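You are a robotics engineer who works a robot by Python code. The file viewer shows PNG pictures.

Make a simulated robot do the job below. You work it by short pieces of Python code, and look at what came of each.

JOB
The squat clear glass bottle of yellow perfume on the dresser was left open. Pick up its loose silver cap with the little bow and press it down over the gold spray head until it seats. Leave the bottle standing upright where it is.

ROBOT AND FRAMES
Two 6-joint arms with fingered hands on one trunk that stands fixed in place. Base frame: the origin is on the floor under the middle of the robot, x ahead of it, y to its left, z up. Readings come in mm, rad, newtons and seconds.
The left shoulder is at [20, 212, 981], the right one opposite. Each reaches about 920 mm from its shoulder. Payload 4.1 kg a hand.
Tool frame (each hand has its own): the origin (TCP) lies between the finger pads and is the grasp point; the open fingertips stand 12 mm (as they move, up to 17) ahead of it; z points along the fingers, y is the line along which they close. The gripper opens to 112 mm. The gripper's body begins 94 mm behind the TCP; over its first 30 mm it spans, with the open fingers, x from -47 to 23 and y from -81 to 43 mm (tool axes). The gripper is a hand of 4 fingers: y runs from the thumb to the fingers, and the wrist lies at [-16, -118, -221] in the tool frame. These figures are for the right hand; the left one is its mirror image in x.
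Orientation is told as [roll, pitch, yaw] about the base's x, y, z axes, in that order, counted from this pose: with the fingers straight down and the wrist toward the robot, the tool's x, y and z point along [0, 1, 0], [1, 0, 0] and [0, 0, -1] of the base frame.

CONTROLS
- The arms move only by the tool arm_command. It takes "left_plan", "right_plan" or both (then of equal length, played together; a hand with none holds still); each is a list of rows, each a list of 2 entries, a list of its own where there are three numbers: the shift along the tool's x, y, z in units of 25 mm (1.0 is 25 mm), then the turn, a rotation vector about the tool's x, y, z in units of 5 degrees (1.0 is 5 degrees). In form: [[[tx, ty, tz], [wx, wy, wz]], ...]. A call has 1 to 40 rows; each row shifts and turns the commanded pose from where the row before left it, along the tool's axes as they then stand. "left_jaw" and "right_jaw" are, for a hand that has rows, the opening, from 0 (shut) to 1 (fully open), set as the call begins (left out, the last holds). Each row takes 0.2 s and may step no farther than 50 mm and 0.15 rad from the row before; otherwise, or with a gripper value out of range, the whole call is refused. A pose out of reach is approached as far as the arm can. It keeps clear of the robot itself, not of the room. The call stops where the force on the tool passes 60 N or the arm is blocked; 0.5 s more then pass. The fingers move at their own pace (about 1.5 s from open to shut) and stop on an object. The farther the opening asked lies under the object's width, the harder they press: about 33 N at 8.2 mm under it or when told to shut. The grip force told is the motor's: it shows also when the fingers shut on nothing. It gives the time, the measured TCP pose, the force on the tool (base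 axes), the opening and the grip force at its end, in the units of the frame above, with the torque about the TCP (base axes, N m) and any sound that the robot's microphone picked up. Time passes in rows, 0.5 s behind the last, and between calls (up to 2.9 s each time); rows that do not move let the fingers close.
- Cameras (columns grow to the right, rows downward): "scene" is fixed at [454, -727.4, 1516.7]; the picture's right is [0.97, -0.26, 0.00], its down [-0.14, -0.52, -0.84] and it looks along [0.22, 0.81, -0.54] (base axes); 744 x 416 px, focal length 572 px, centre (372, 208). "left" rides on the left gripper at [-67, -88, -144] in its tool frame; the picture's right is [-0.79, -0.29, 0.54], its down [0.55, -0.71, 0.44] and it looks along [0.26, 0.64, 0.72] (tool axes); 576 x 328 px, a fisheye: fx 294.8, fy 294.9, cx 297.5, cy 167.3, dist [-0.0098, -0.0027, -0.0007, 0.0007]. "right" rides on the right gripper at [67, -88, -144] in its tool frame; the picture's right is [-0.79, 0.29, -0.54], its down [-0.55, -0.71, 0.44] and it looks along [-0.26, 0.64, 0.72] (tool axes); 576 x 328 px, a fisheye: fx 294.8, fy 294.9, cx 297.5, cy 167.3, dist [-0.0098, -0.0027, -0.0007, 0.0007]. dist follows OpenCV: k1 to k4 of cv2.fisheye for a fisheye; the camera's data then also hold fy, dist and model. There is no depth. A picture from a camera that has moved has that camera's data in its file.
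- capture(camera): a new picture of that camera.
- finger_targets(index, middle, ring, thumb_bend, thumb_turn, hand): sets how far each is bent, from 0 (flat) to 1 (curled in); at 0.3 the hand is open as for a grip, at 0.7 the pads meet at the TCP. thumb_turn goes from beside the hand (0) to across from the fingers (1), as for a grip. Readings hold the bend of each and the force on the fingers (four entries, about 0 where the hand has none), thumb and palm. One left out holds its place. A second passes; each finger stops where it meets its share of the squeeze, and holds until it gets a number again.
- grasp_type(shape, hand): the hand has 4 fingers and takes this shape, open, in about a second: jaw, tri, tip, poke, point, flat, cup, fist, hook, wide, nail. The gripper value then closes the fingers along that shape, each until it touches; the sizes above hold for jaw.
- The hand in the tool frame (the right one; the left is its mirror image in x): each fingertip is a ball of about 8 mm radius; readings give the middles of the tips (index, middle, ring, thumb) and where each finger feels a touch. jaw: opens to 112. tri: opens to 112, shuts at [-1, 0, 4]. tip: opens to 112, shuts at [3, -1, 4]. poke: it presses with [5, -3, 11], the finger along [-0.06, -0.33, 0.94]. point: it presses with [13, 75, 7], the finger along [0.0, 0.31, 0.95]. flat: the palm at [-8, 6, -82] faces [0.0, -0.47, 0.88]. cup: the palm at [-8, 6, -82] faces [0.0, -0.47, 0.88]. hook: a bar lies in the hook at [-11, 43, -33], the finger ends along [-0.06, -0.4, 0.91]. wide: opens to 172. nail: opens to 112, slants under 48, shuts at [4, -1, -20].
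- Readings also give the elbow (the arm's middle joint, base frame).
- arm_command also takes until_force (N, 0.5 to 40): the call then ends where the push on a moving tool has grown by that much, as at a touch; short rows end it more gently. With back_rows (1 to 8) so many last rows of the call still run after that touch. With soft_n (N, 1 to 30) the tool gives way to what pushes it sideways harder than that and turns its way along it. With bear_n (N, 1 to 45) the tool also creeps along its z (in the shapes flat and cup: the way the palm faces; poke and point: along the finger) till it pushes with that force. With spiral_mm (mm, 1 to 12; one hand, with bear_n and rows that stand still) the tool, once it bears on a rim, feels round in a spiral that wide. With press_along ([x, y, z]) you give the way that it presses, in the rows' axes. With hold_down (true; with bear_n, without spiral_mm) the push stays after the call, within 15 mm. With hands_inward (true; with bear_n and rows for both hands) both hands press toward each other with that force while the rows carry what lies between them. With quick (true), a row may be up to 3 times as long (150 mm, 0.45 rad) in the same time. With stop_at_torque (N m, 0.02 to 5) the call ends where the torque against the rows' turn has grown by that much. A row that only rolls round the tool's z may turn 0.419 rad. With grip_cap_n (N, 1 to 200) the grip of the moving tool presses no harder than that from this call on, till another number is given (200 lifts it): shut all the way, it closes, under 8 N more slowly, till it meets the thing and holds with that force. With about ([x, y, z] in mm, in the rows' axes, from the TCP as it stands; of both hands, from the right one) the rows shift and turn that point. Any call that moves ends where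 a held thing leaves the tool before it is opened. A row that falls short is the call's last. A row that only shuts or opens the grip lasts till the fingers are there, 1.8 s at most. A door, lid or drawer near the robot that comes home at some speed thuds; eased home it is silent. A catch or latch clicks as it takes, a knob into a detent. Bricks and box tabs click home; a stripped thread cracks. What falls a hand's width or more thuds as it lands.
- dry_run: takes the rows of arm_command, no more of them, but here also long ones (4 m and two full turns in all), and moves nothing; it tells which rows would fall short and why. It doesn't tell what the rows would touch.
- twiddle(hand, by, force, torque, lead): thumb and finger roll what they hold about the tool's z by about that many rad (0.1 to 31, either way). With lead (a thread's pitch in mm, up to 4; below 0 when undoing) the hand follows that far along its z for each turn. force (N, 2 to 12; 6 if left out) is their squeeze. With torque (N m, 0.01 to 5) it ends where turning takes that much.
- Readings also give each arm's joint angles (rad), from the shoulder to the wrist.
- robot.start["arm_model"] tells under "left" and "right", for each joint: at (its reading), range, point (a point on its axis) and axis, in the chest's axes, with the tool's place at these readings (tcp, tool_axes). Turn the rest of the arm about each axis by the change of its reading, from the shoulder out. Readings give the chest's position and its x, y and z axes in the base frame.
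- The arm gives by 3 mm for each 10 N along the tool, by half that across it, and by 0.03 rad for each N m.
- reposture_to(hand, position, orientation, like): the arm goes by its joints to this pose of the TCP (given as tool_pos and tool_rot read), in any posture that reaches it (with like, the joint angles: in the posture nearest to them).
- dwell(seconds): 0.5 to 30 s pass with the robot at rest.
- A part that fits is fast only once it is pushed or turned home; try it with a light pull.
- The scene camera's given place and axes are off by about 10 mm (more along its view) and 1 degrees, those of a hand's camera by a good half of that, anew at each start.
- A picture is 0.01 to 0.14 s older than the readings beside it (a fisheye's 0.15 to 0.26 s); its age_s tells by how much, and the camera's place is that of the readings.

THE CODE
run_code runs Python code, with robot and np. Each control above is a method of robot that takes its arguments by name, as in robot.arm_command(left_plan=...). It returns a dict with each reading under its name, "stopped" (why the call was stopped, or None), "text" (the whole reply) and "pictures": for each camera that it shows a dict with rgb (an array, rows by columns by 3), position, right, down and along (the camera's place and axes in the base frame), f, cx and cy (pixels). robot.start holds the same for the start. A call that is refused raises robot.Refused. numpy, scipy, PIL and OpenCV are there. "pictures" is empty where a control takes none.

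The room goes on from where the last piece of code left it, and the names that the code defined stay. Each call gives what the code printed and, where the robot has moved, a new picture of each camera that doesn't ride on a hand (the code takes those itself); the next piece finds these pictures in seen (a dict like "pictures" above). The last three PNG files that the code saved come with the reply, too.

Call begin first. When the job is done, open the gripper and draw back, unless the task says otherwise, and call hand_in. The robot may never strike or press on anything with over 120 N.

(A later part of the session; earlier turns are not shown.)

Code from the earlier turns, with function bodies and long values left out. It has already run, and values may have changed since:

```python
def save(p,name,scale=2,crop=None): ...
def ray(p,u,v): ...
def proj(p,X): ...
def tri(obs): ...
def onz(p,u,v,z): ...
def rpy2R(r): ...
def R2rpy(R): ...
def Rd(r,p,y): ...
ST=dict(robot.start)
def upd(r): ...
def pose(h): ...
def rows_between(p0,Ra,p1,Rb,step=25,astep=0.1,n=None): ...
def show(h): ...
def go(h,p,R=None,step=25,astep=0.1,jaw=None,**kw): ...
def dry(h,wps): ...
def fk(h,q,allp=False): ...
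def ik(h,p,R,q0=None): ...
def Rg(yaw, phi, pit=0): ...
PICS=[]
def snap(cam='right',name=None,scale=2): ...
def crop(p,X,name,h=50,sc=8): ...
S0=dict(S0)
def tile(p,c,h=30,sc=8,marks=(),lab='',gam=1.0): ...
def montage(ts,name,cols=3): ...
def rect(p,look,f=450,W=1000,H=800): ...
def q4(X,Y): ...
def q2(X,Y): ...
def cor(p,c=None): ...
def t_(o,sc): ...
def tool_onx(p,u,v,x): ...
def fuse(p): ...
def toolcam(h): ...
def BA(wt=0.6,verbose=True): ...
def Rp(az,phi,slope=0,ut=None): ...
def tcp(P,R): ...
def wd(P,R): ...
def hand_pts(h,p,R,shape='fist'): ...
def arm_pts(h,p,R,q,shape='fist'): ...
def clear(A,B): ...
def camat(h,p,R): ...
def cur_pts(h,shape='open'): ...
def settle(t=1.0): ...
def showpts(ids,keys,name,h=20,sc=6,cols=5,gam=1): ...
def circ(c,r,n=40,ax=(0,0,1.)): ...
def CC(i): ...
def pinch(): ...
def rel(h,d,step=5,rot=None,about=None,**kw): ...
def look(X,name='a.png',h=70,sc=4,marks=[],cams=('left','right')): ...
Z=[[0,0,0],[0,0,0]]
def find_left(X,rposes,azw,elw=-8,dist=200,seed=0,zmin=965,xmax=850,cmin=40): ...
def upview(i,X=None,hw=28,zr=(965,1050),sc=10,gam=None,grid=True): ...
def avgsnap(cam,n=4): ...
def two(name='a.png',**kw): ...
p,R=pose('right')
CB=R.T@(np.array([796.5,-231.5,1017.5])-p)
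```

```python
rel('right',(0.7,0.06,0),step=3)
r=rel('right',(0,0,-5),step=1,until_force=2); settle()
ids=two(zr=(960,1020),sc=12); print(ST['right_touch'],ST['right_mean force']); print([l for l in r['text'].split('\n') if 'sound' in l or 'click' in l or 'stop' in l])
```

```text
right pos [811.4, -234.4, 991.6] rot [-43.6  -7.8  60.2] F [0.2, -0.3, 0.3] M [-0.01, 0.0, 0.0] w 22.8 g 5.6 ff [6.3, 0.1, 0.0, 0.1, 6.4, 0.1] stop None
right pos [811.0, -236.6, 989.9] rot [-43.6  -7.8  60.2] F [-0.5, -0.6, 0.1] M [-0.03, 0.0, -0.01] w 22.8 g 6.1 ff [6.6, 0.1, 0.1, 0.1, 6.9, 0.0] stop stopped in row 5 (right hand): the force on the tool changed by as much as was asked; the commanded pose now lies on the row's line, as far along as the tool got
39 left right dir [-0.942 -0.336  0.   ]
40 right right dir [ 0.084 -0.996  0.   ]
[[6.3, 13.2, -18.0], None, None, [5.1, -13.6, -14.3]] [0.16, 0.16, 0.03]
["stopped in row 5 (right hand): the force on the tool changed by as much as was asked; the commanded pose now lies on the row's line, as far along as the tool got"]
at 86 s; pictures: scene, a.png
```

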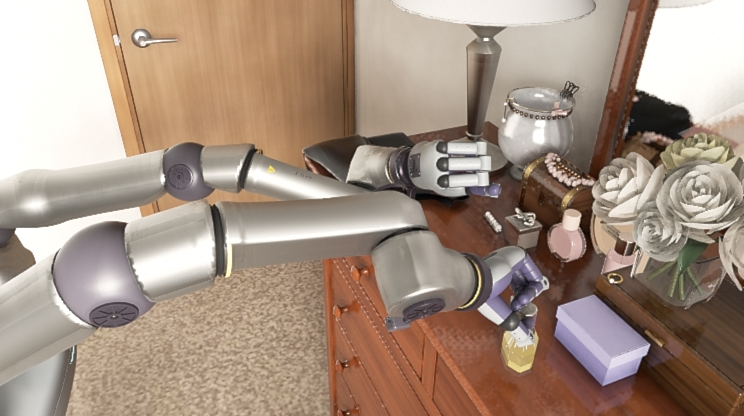

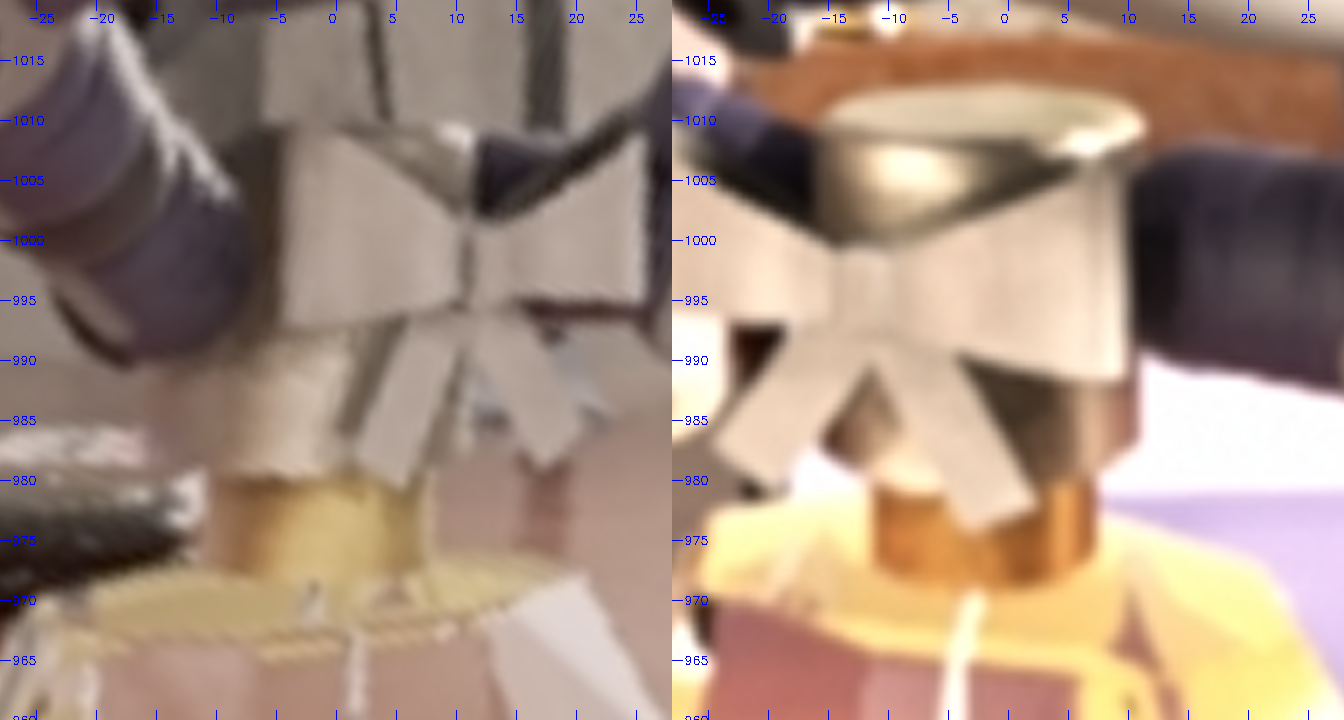

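```python
rel('right',(-0.35,-0.45,1.2),step=3)
upd(robot.arm_command(right_plan=[Z]*6,right_jaw=0.0,grip_cap_n=12)); settle()
ids=two(zr=(960,1020),sc=12); show('right'); print(ST['right_touch'],ST['right_mean force'],ST['right_fingertips'])
```

```text
right pos [810.5, -235.3, 991.5] rot [-43.6  -8.   60.2] F [-0.2, -0.6, -0.3] M [-0.01, 0.05, 0.0] w 22.8 g 5.9 ff [6.7, 0.1, 0.0, 0.1, 6.9, 0.0] stop None
41 left right dir [-0.942 -0.336  0.   ]
42 right right dir [ 0.085 -0.996  0.   ]
right pos [810.5, -235.3, 991.5] rot [-43.6  -8.   60.2] F [0.1, -0.1, 0.0] M [-0.03, 0.05, -0.02] w 21.9 g 11.7 ff [11.4, 0.0, 0.1, 0.1, 12.1, 0.1] stop None
[[6.2, 12.9, -18.2], None, None, [5.2, -14.7, -14.4]] [0.02, 0.05, -0.28] [[8.2, 17.0, -18.0], [-10.9, -19.8, -55.0], [-27.5, -24.6, -62.7], [0.6, -19.8, -21.3]]
at 89 s; pictures: scene, a.png
```

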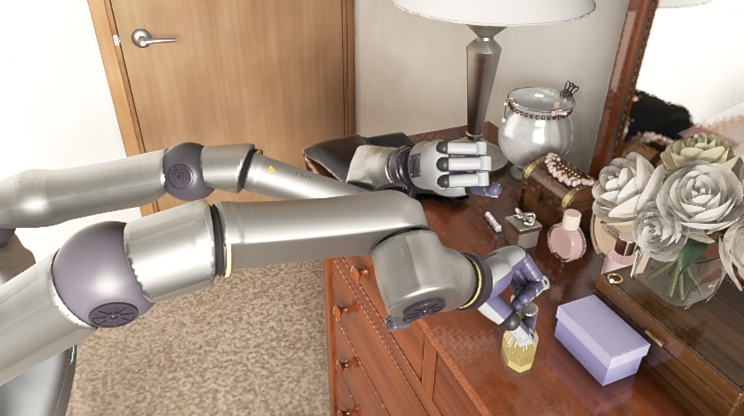

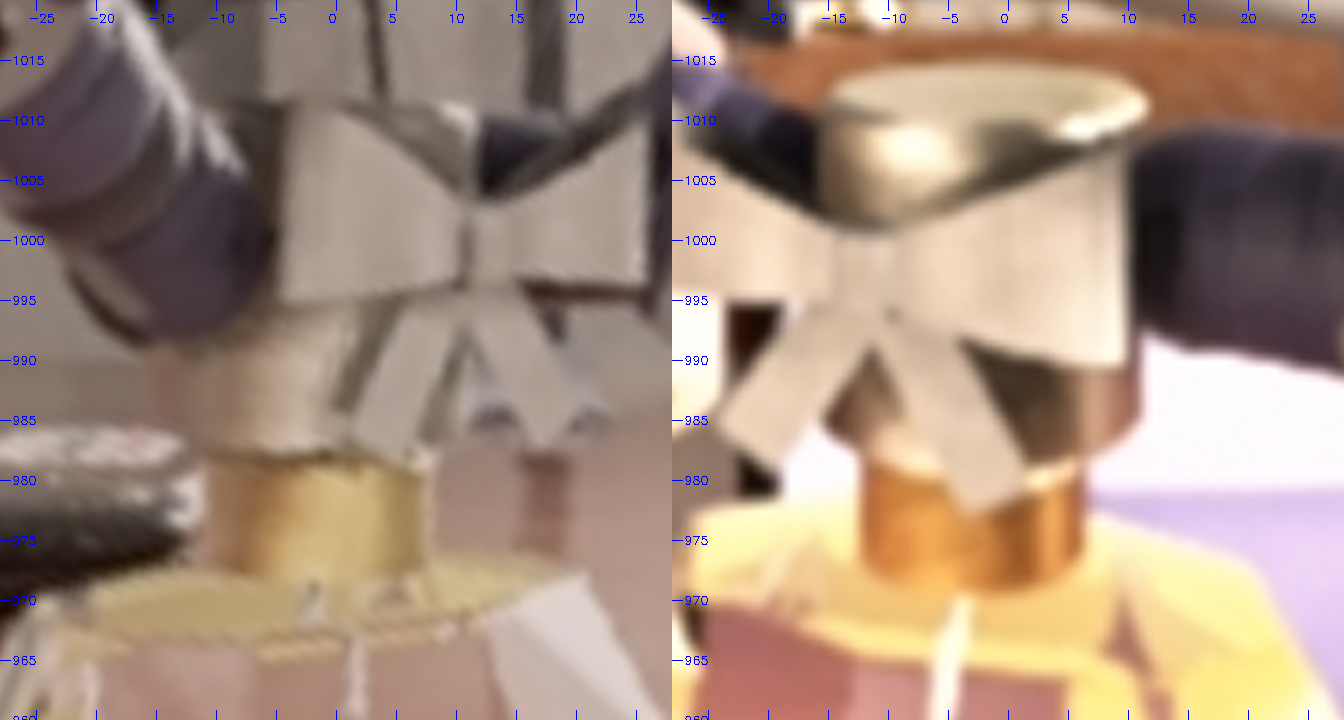

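```python
rel('right',(-0.85,0.4,0),step=3); settle()
ids=two(zr=(965,1015),sc=14,hw=24)
```

```text
right pos [811.0, -236.3, 990.6] rot [-43.6  -8.   60.2] F [-0.3, -0.7, -0.5] M [0.01, 0.0, 0.0] w 21.9 g 11.8 ff [11.3, 0.0, 0.0, 0.0, 12.0, 0.1] stop None
43 left right dir [-0.942 -0.336  0.   ]
44 right right dir [ 0.085 -0.996  0.   ]
at 91 s; pictures: scene, a.png
```

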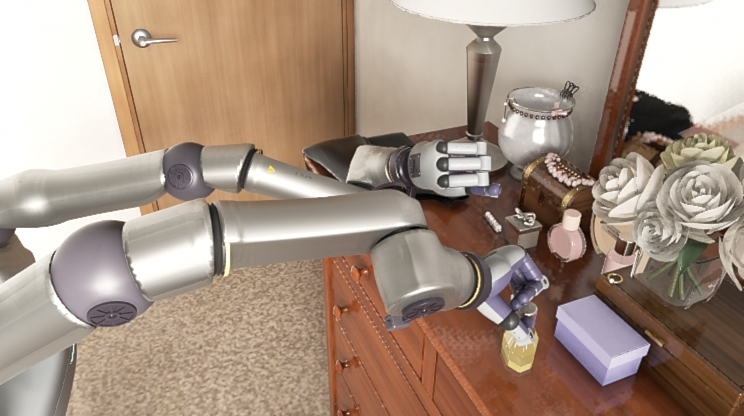

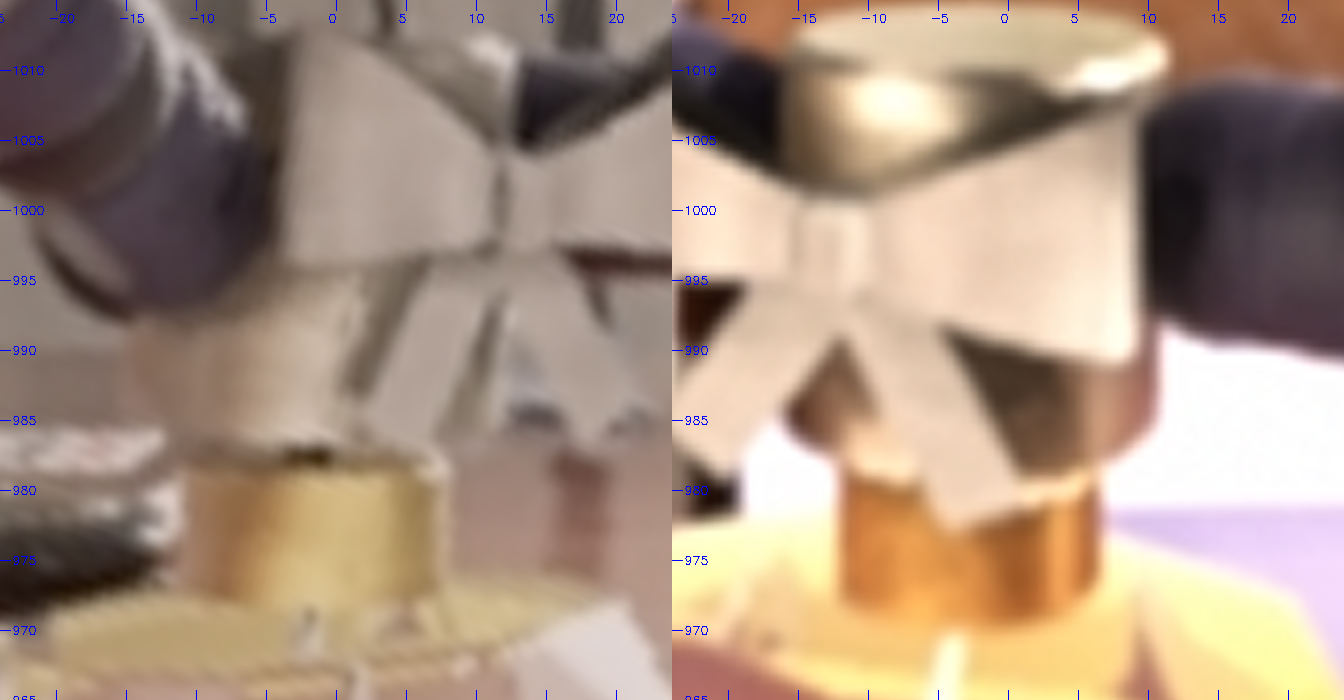

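```python
r=rel('right',(-0.1,0,-5),step=.5,until_force=3); settle()
ids=two(zr=(965,1015),sc=14,hw=24); print(ST['right_touch'],ST['right_mean force'])
```

```text
right pos [809.6, -235.1, 987.6] rot [-43.6  -7.8  60.2] F [-0.1, 0.0, -0.2] M [0.03, -0.03, 0.01] w 21.8 g 11.8 ff [11.6, 0.1, 0.0, 0.1, 12.3, 0.0] stop None
45 left right dir [-0.942 -0.336  0.   ]
46 right right dir [ 0.081 -0.997  0.   ]
[[6.1, 13.1, -18.4], None, None, [4.4, -13.6, -14.4]] [-0.07, -0.29, -0.3]
at 94 s; pictures: scene, a.png
```

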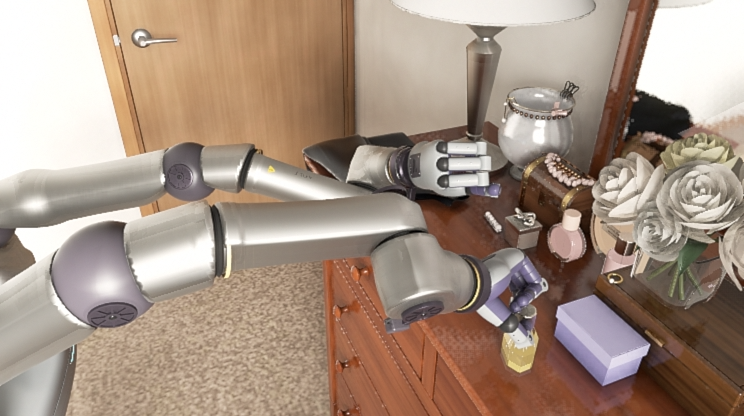

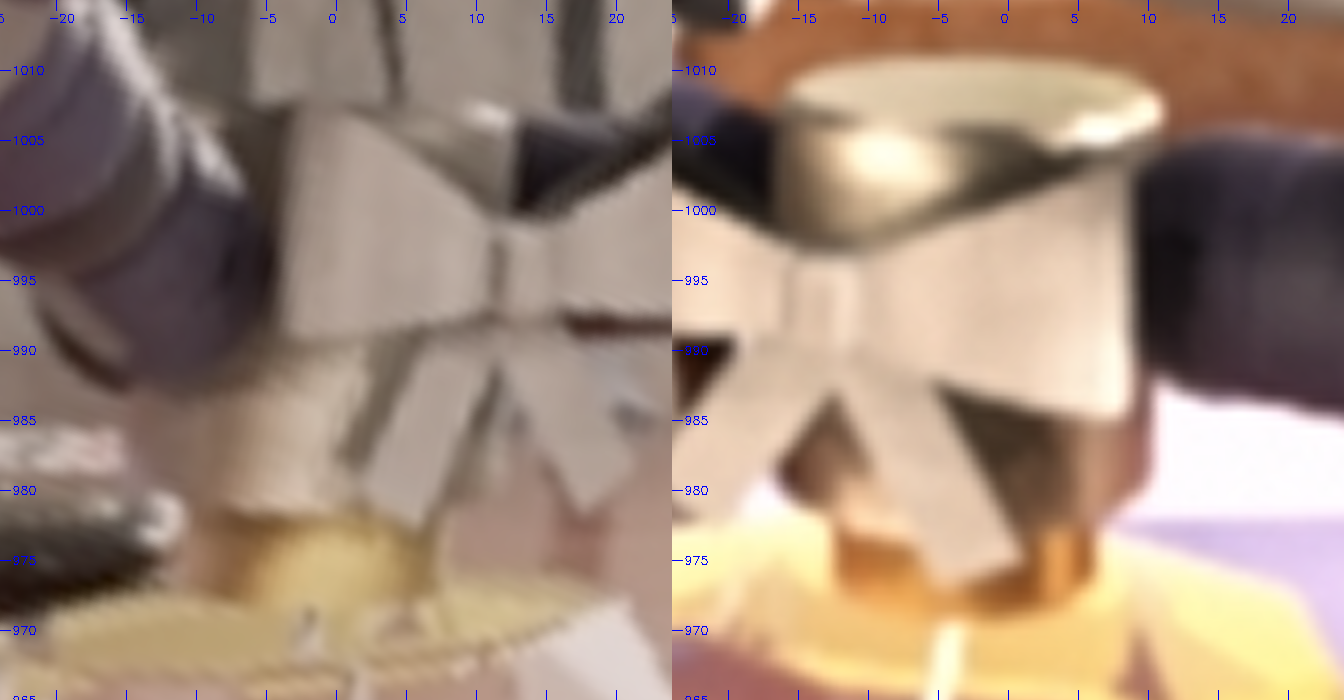

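```python
def extra(r): print([l for l in r['text'].split('\n') if not(l.startswith('left_') or l.startswith('right_') or l.startswith('chest'))])
r=rel('right',(0,0,-10),step=.5,until_force=5); extra(r); r=upd(robot.dwell(seconds=1)); extra(r)
ids=two(zr=(960,1010),sc=14,hw=24); print(ST['right_touch'],ST['right_mean force'])
```

```text
right pos [809.4, -236.9, 980.5] rot [-43.5  -7.8  60.2] F [-0.3, 0.2, 2.3] M [0.02, 0.02, 0.0] w 22.0 g 12.1 ff [12.3, 0.0, 0.1, 0.0, 12.8, 0.0] stop stopped in row 20 (right hand): the force on the tool changed by as much as was asked; the commanded pose now lies on the row's line, as far along as the tool got
['time_s: 98.6', "right joints allow a turn about the tool's z of: [0.175, -0.349]", "stopped in row 20 (right hand): the force on the tool changed by as much as was asked; the commanded pose now lies on the row's line, as far along as the tool got"]
['time_s: 99.6']
47 left right dir [-0.942 -0.336  0.   ]
48 right right dir [ 0.092 -0.996  0.   ]
[[5.6, 13.1, -17.7], None, None, [5.9, -14.1, -14.1]] [0.25, 0.22, 1.98]
at 100 s; pictures: scene, a.png
```

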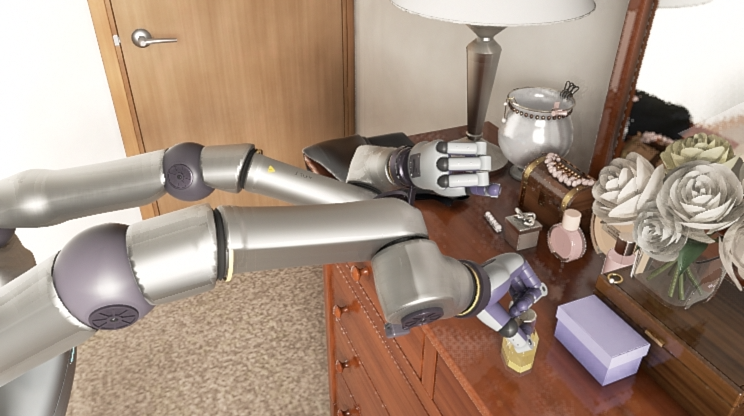

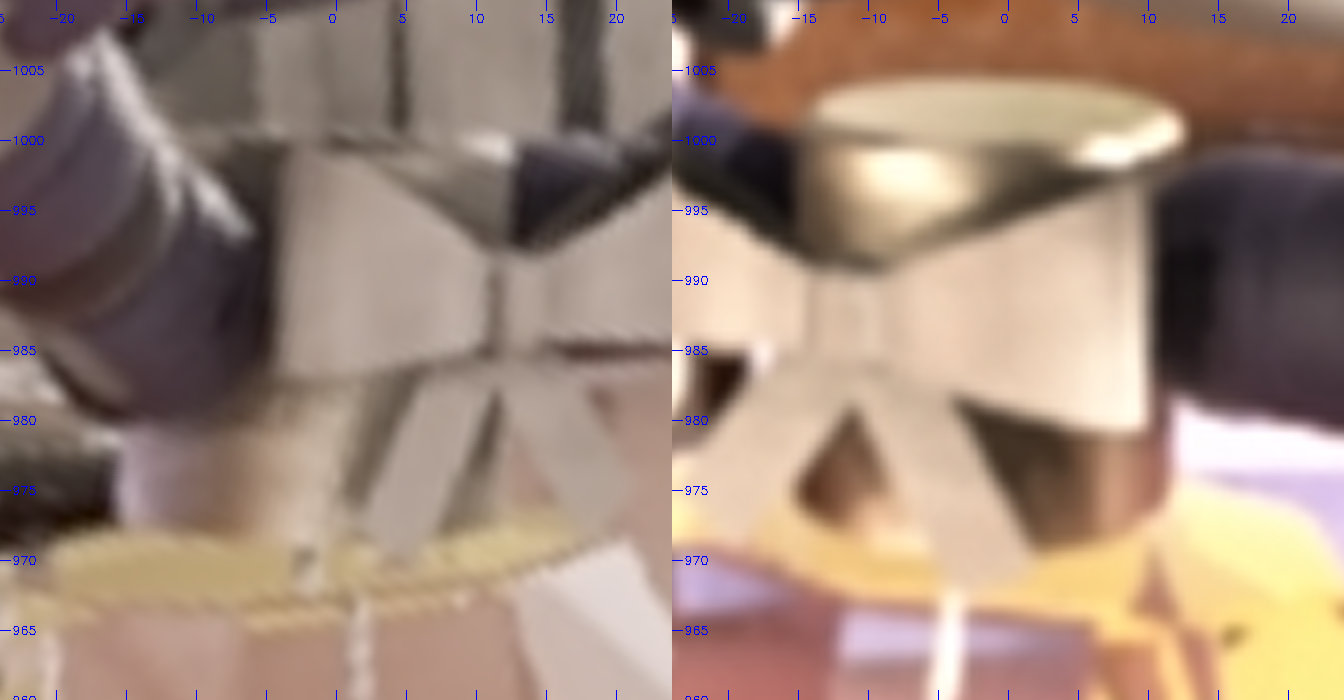

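```python
r=upd(robot.arm_command(right_plan=[Z]*5,right_jaw=0.0,grip_cap_n=20)); extra(r); show('right')
p,R=pose('right'); dn=(R.T@np.array([0,0,-1.])).tolist()
r=rel('right',(0,0,-6),step=.5,until_force=12); extra(r); r=upd(robot.dwell(seconds=1)); extra(r)
ids=two(zr=(960,1010),sc=14,hw=24); print(ST['right_touch'],ST['right_mean force']); show('right')
```

```text
['time_s: 100.6', "right joints allow a turn about the tool's z of: [0.175, -0.349]"]
right pos [809.3, -236.8, 981.0] rot [-43.7  -7.9  60.1] F [0.0, 0.0, 3.0] M [-0.03, 0.05, 0.0] w 21.2 g 19.6 ff [18.0, 0.0, 0.1, 0.0, 19.0, 0.0] stop None
right pos [809.9, -237.2, 980.0] rot [-43.7  -8.   60. ] F [-1.6, 1.0, 8.4] M [-0.04, 0.16, -0.01] w 21.8 g 19.9 ff [20.6, 0.0, 0.1, 0.0, 21.5, 0.1] stop None
['time_s: 103.2', "right joints allow a turn about the tool's z of: [0.349, -0.349]"]
['time_s: 104.2']
49 left right dir [-0.942 -0.337  0.   ]
50 right right dir [ 0.088 -0.996  0.   ]
[[6.4, 13.0, -19.5], None, None, [4.3, -12.8, -14.0]] [-1.78, 1.09, 8.46]
right pos [809.9, -237.2, 980.0] rot [-43.7  -8.   60. ] F [-2.1, 0.1, 8.8] M [-0.04, 0.12, 0.02] w 21.8 g 20.2 ff [20.9, 0.1, 0.0, 0.0, 21.7, 0.0] stop None
at 104 s; pictures: scene, a.png
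```

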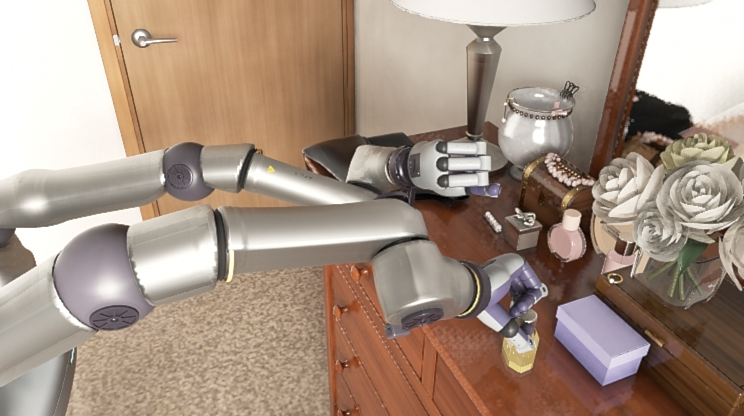

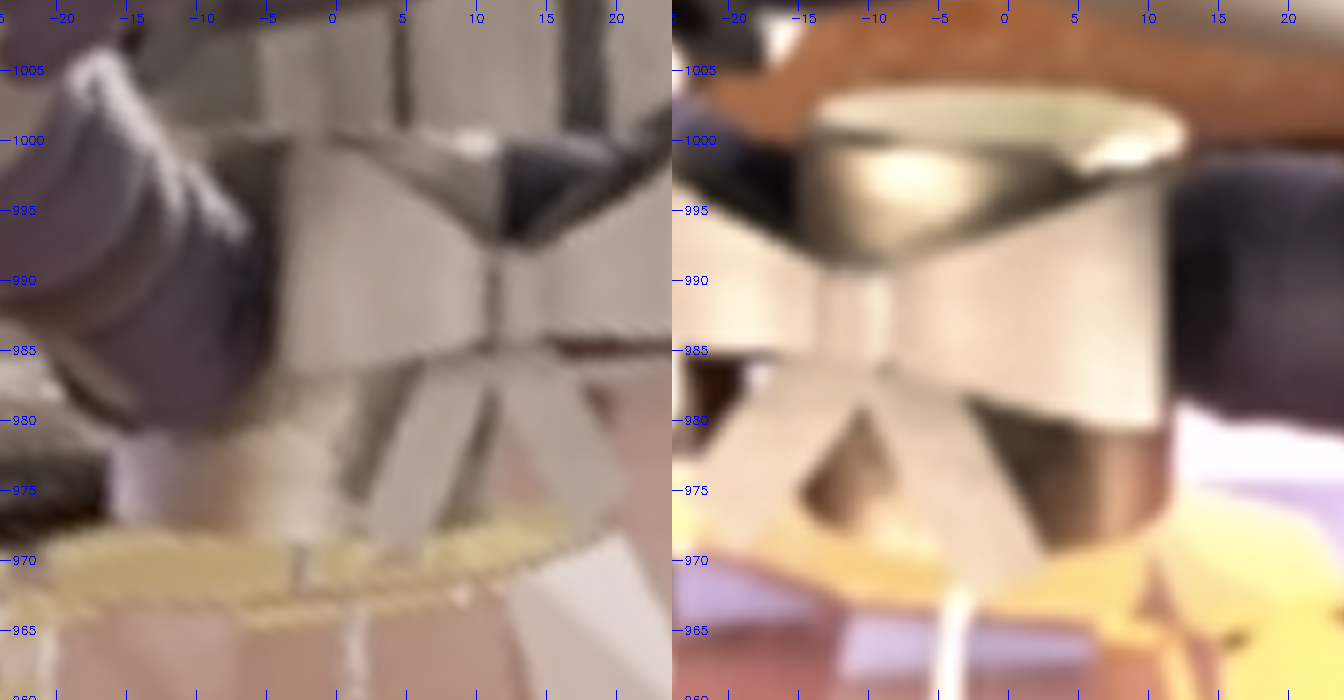

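```python
r=upd(robot.arm_command(right_plan=[Z]*4,right_jaw=0.0,grip_cap_n=26)); extra(r)
tot=np.zeros(3)
for k in range(6):
    F=np.array(ST['right_mean force']); 
    if F[2]>19: break
    d=np.array([np.clip(F[0]*.35,-1,1)-.3,np.clip(F[1]*.35,-1,1)+.1,-2.5]); tot+=d
    r=rel('right',d,step=.8); extra(r); r=upd(robot.dwell(seconds=.6)); extra(r); print('  mean',ST['right_mean force'],ST['right_touch'])
    if ST['right_mean force'][2]<F[2]-1 or np.hypot(*ST['right_mean force'][:2])>4: break
print(tot)
ids=two(zr=(960,1010),sc=14,hw=24)
```

```text
['time_s: 105.1', "right joints allow a turn about the tool's z of: [0.349, -0.349]"]
right pos [808.7, -236.8, 979.1] rot [-43.8  -8.   60. ] F [1.1, 1.3, 11.8] M [-0.03, 0.19, 0.02] w 21.5 g 26.4 ff [24.9, 0.1, 0.0, 0.0, 25.1, 0.0] stop None
['time_s: 106.1', "right joints allow a turn about the tool's z of: [0.175, -0.349]", 'heard: snap']
['time_s: 106.7']
  mean [0.89, 0.54, 11.28] [[5.7, 13.0, -18.8], None, None, [4.4, -12.8, -14.7]]
right pos [808.6, -236.9, 978.8] rot [-43.9  -8.   60. ] F [0.8, 0.1, 15.6] M [-0.03, 0.26, -0.01] w 21.5 g 25.8 ff [27.4, 0.0, 0.1, 0.0, 27.8, 0.0] stop None
['time_s: 107.8', "right joints allow a turn about the tool's z of: [0.175, -0.349]"]
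['time_s: 108.4']
  mean [0.55, -0.02, 15.56] [[5.6, 12.7, -18.8], None, None, [2.5, -13.0, -14.4]]
right pos [808.3, -238.2, 978.2] rot [-43.9  -8.1  60. ] F [-1.7, 0.2, 17.8] M [0.03, 0.23, -0.08] w 21.8 g 25.9 ff [25.2, 0.0, 0.0, 0.0, 26.6, 0.1] stop None
['time_s: 109.6', "right joints allow a turn about the tool's z of: [0.175, -0.349]"]
['time_s: 110.2']
  mean [-2.17, 0.28, 17.35] [[7.1, 13.0, -17.9], None, None, [1.5, -12.8, -15.1]]
right pos [807.9, -238.1, 977.7] rot [-43.8  -8.3  60. ] F [-0.8, 0.7, 20.1] M [0.05, 0.29, -0.11] w 21.7 g 26.1 ff [26.3, 0.0, 0.0, 0.1, 27.0, 0.0] stop None
['time_s: 111.1', "right joints allow a turn about the tool's z of: [0.175, -0.349]"]
['time_s: 111.7']
  mean [-1.45, 0.69, 20.06] [[6.8, 13.2, -17.8], None, None, [1.0, -12.4, -14.5]]
[ -1.581   1.002 -10.   ]
51 left right dir [-0.941 -0.337  0.   ]
52 right right dir [ 0.089 -0.996  0.   ]
at 112 s; pictures: scene, a.png
```

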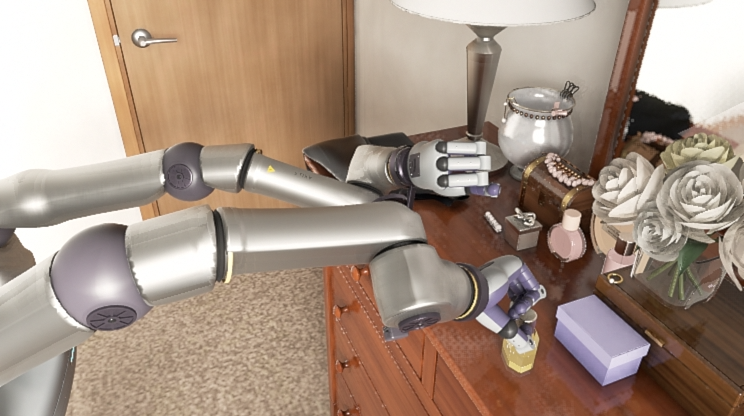

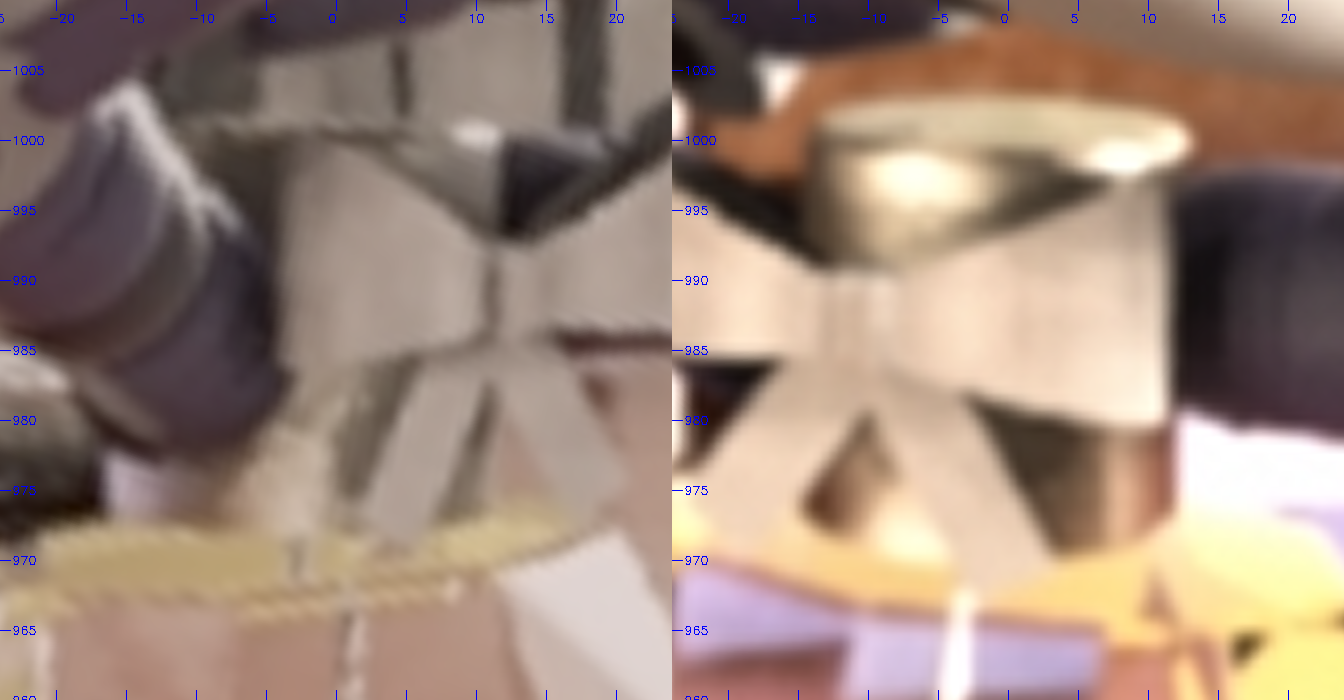

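```python
for k in range(10):
    F=np.array(ST['right_mean force'])
    if F[2]<1.2: break
    dz=min(3.5,F[2]*.55)
    d=np.array([np.clip(F[0]*.25,-.8,.8)+.16*dz,np.clip(F[1]*.25,-.8,.8)-.06*dz,dz])
    r=rel('right',d,step=1.2); r=upd(robot.dwell(seconds=.6)); print('  mean',ST['right_mean force'],[l for l in r['text'].split('\n') if 'heard' in l])
ids=two(zr=(910,1010),sc=7,hw=48)
```

```text
right pos [807.9, -237.9, 977.9] rot [-43.7  -8.   60.1] F [-1.1, -1.5, 16.1] M [0.04, 0.21, -0.09] w 21.4 g 25.7 ff [24.8, 0.1, 0.0, 0.0, 27.2, 0.0] stop None
  mean [-1.23, -1.67, 15.61] []
right pos [808.1, -238.1, 978.3] rot [-43.6  -8.   60.2] F [-2.2, 0.5, 11.2] M [-0.06, 0.2, -0.05] w 21.1 g 26.3 ff [24.2, 0.0, 0.0, 0.1, 26.0, 0.0] stop None
  mean [-2.94, 0.09, 10.13] []
right pos [807.9, -238.2, 978.6] rot [-43.6  -7.9  60.3] F [0.2, 1.3, 7.0] M [-0.1, 0.11, -0.04] w 20.6 g 25.9 ff [23.2, 0.0, 0.1, 0.1, 22.7, 0.2] stop None
  mean [-0.62, 1.45, 7.32] []
right pos [808.9, -236.8, 979.4] rot [-43.4  -7.8  60.4] F [-1.4, -0.3, 1.8] M [-0.11, 0.03, 0.0] w 20.1 g 26.3 ff [22.6, 0.0, 0.1, 0.0, 23.7, 0.0] stop None
  mean [-1.28, -0.25, 2.55] []
right pos [808.1, -237.2, 977.7] rot [-43.4  -7.8  60.4] F [-0.5, 0.1, 0.6] M [-0.05, 0.02, -0.02] w 20.0 g 26.5 ff [23.0, 0.1, 0.0, 0.0, 24.1, 0.1] stop None
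  mean [-1.19, -0.54, 0.43] []
53 left right dir [-0.942 -0.335  0.   ]
54 right right dir [ 0.092 -0.996  0.   ]
at 119 s; pictures: scene, a.png
```

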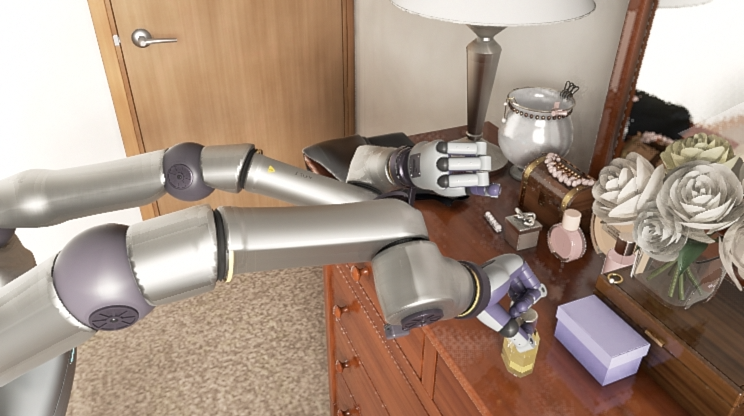

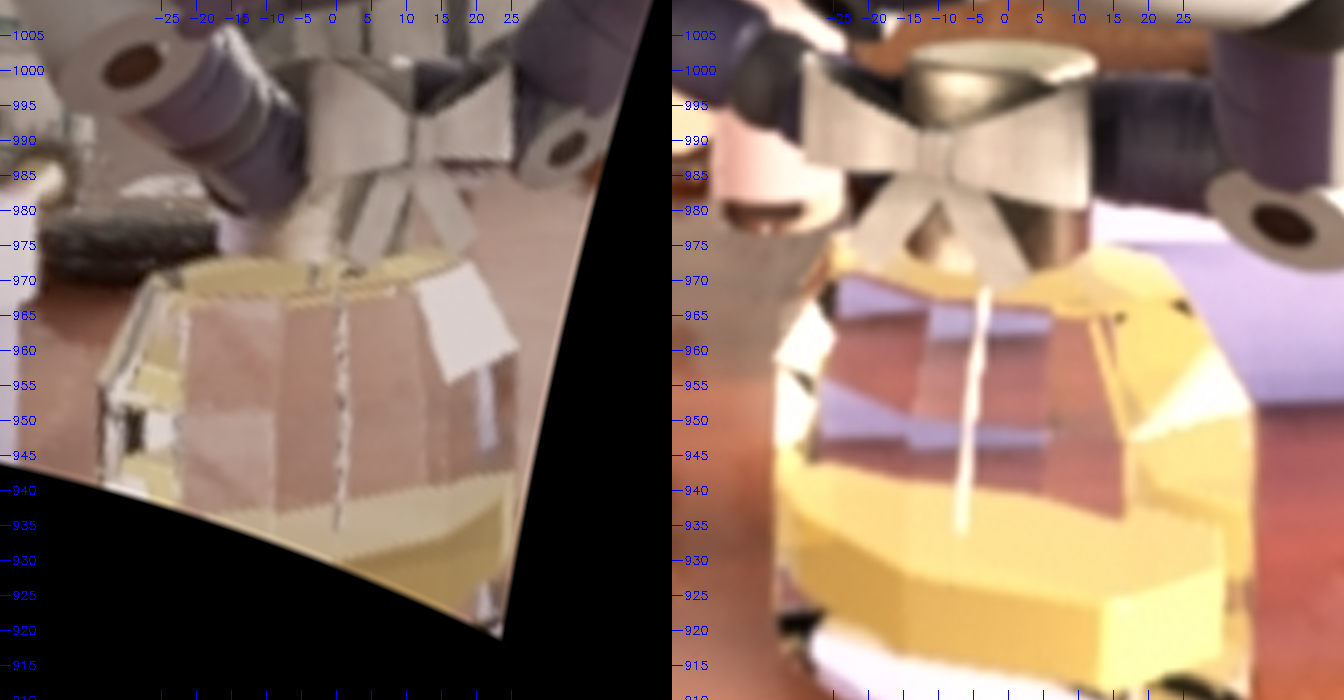

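```python
iS=avgsnap('scene')
montage([tile(S0,(520,345),40,8),tile(PICS[iS],(520,345),40,8)],'b.png',2)
montage([upview(i,zr=(900,1010),sc=6,hw=48) for i in [48,54,47,53]],'a.png',2)
```

```text
48 right right dir [ 0.092 -0.996  0.   ]
54 right right dir [ 0.092 -0.996  0.   ]
47 left right dir [-0.942 -0.336  0.   ]
53 left right dir [-0.942 -0.335  0.   ]
at 119 s; pictures: b.png, a.png
```

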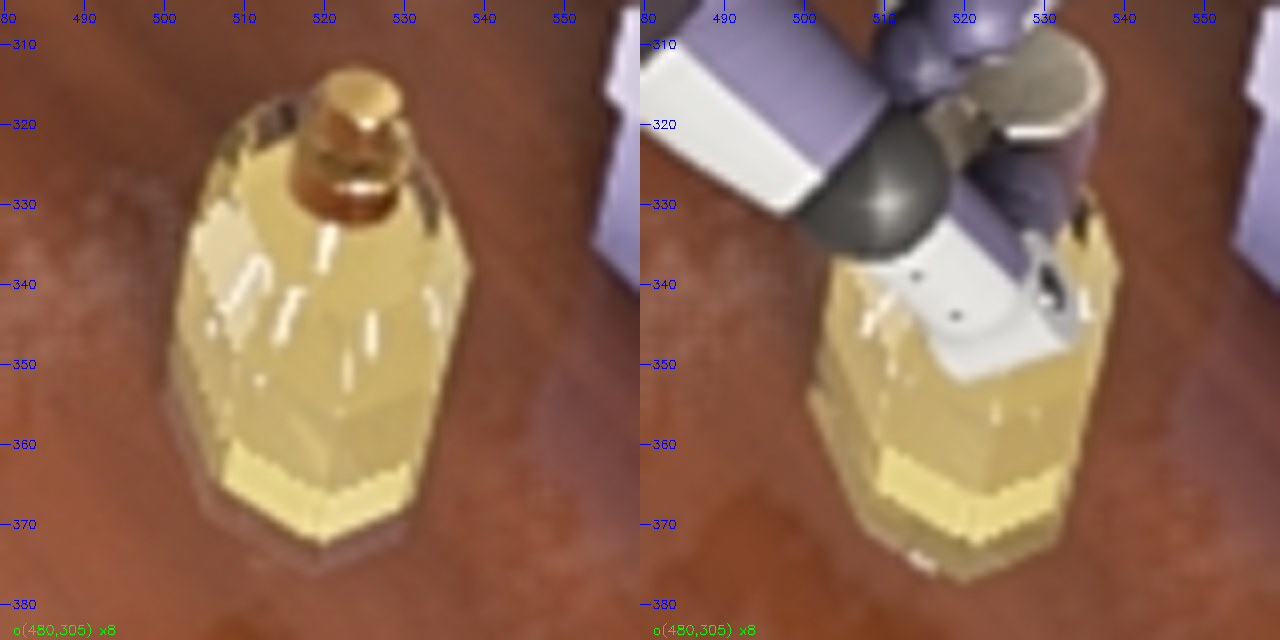

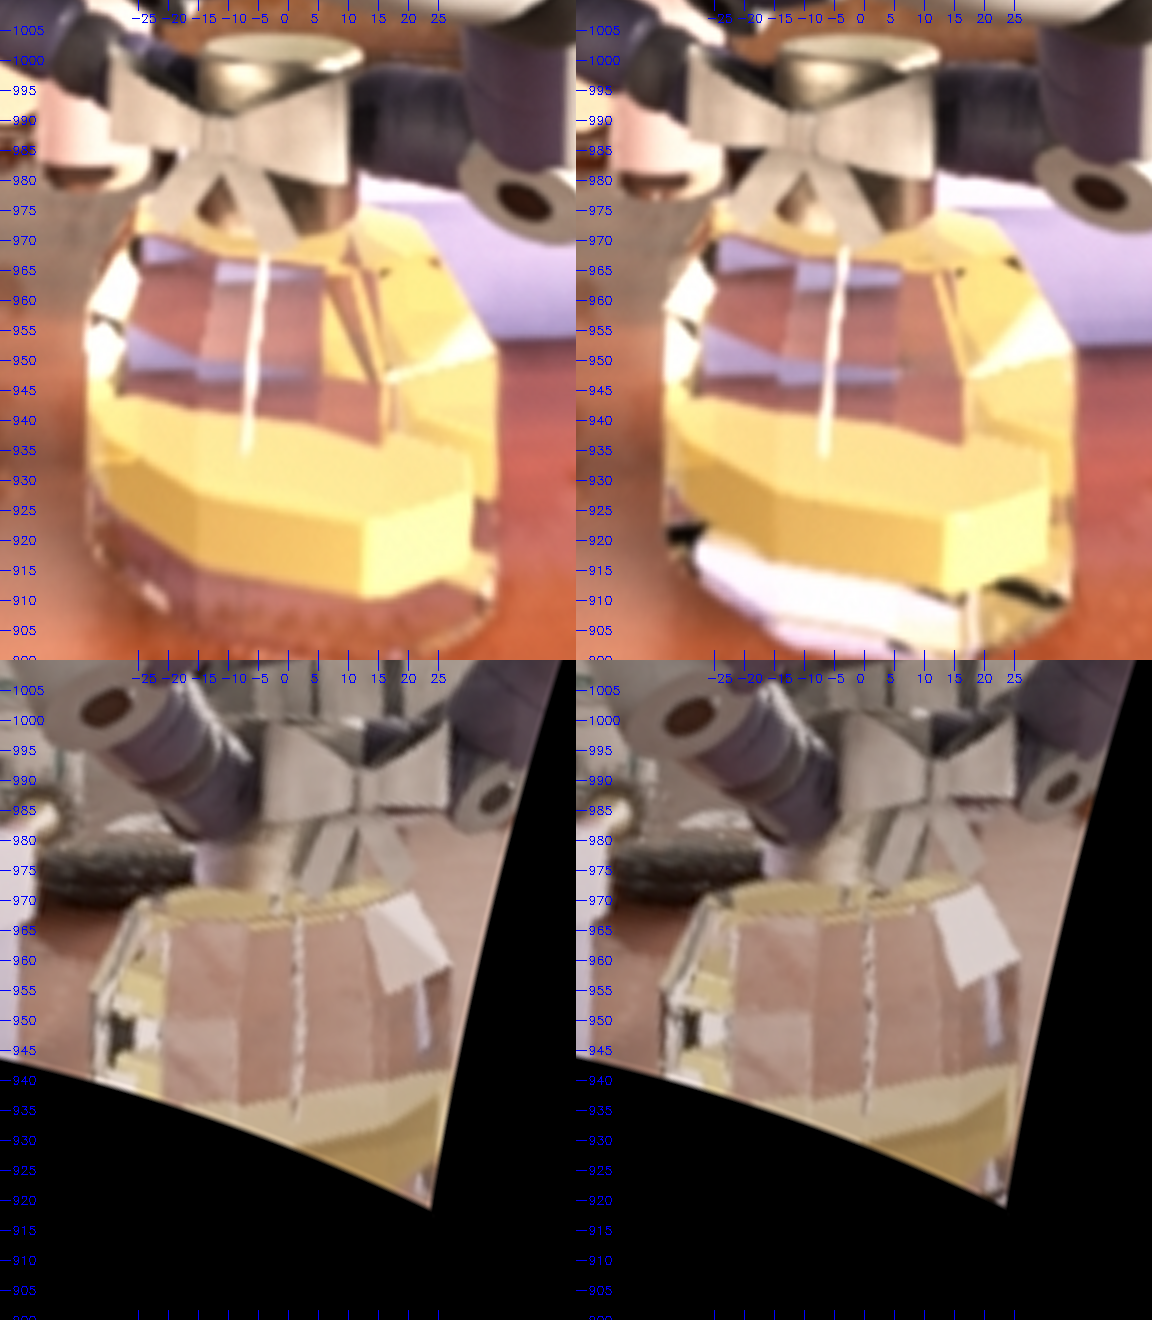

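```python
def mf():
    r=upd(robot.dwell(seconds=1)); print('  mean',ST['right_mean force'],[l for l in r['text'].split('\n') if 'heard' in l])
r=rel('right',(-0.5,-0.15,1.3),step=.5); extra(r); mf()
iA=avgsnap('left')
r=rel('right',(0,0,1.0),step=.5); extra(r); mf()
iB=avgsnap('left'); iC=avgsnap('right')
r=rel('right',(-0.3,0,-2.6),step=.5); extra(r); mf()
iD=avgsnap('right')
montage([upview(i,zr=(900,1010),sc=6,hw=48) for i in [iA,iB,iC,iD]],'a.png',2)
```

```text
right pos [808.6, -236.2, 980.3] rot [-43.3  -8.   60.4] F [-0.2, -0.9, -0.6] M [-0.04, 0.0, -0.03] w 20.0 g 25.9 ff [22.9, 0.0, 0.0, 0.0, 23.2, 0.0] stop None
['time_s: 119.3', "right joints allow a turn about the tool's z of: [0.175, -0.349]"]
  mean [-0.04, -0.26, -1.29] []
right pos [808.2, -237.0, 981.2] rot [-43.4  -8.   60.3] F [0.0, -0.2, -1.1] M [-0.05, -0.02, 0.02] w 20.0 g 25.9 ff [21.2, 0.0, 0.0, 0.0, 21.4, 0.0] stop None
['time_s: 121.1', "right joints allow a turn about the tool's z of: [0.175, -0.349]"]
  mean [0.27, 0.02, -1.76] []
right pos [807.8, -235.9, 979.7] rot [-43.4  -8.   60.3] F [-0.3, 0.7, 1.1] M [0.01, 0.05, 0.01] w 19.9 g 26.0 ff [24.8, 0.0, 0.0, 0.0, 23.8, 0.0] stop None
['time_s: 123.5', "right joints allow a turn about the tool's z of: [0.175, -0.349]"]
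  mean [-0.25, 1.16, 1.74] []
56 left right dir [-0.942 -0.335  0.   ]
57 left right dir [-0.942 -0.335  0.   ]
58 right right dir [ 0.095 -0.995  0.   ]
59 right right dir [ 0.088 -0.996  0.   ]
at 125 s; pictures: scene, a.png
```

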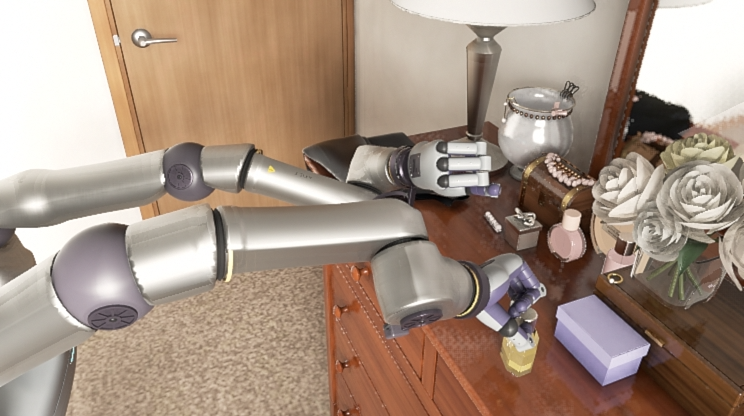

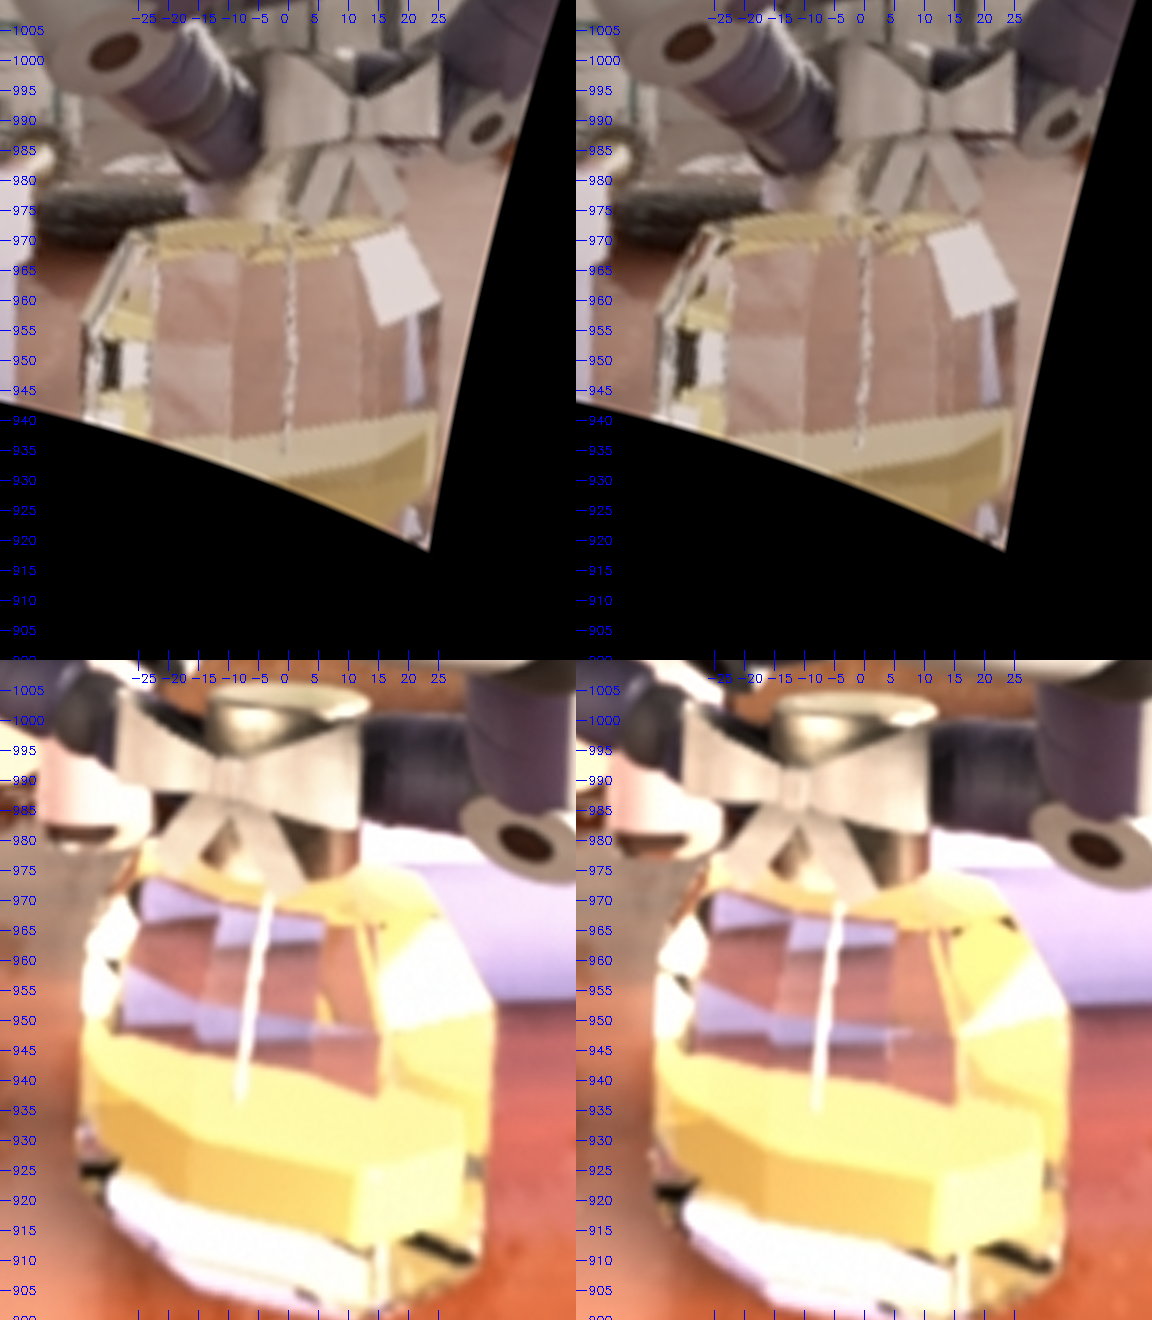

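```python
r=upd(robot.arm_command(right_plan=[Z]*5,right_jaw=0.0,grip_cap_n=8)); extra(r); show('right')
r=upd(robot.arm_command(right_plan=[Z]*5,right_jaw=0.0,grip_cap_n=3)); extra(r); show('right')
r=upd(robot.arm_command(right_plan=[Z]*8,right_jaw=44/112)); extra(r); show('right'); mf(); print(ST['right_fingertips'])
ids=two(zr=(900,1020),sc=7,hw=48)
```

```text
['time_s: 125.7', "right joints allow a turn about the tool's z of: [0.175, -0.349]"]
right pos [807.8, -236.0, 979.2] rot [-43.4  -8.   60.4] F [0.8, 0.3, 1.3] M [0.01, 0.0, 0.0] w 20.1 g 8.3 ff [10.7, 0.1, 0.1, 0.0, 9.5, 0.0] stop None
['time_s: 127.0', "right joints allow a turn about the tool's z of: [0.175, -0.349]"]
right pos [807.3, -236.0, 979.8] rot [-43.4  -7.9  60.4] F [0.0, 1.4, 1.5] M [0.02, 0.03, -0.05] w 22.0 g 2.6 ff [4.0, 0.0, 0.0, 0.1, 2.5, 0.1] stop None
['time_s: 129.8', "right joints allow a turn about the tool's z of: [0.175, -0.349]"]
right pos [807.3, -236.4, 979.5] rot [-43.4  -8.   60.4] F [0.2, -0.3, -0.1] M [-0.01, -0.01, 0.01] w 43.5 g 0.1 ff [0.0, 0.0, 0.0, 0.0, 0.0, 0.0] stop None
  mean [0.04, -0.08, 0.09] []
[[9.1, 29.4, -19.4], [-10.9, -16.2, -34.9], [-26.4, -21.8, -45.4], [1.0, -29.2, -18.5]]
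60 left right dir [-0.942 -0.335  0.   ]
61 right right dir [ 0.09  -0.996  0.   ]
at 131 s; pictures: scene, a.png
```

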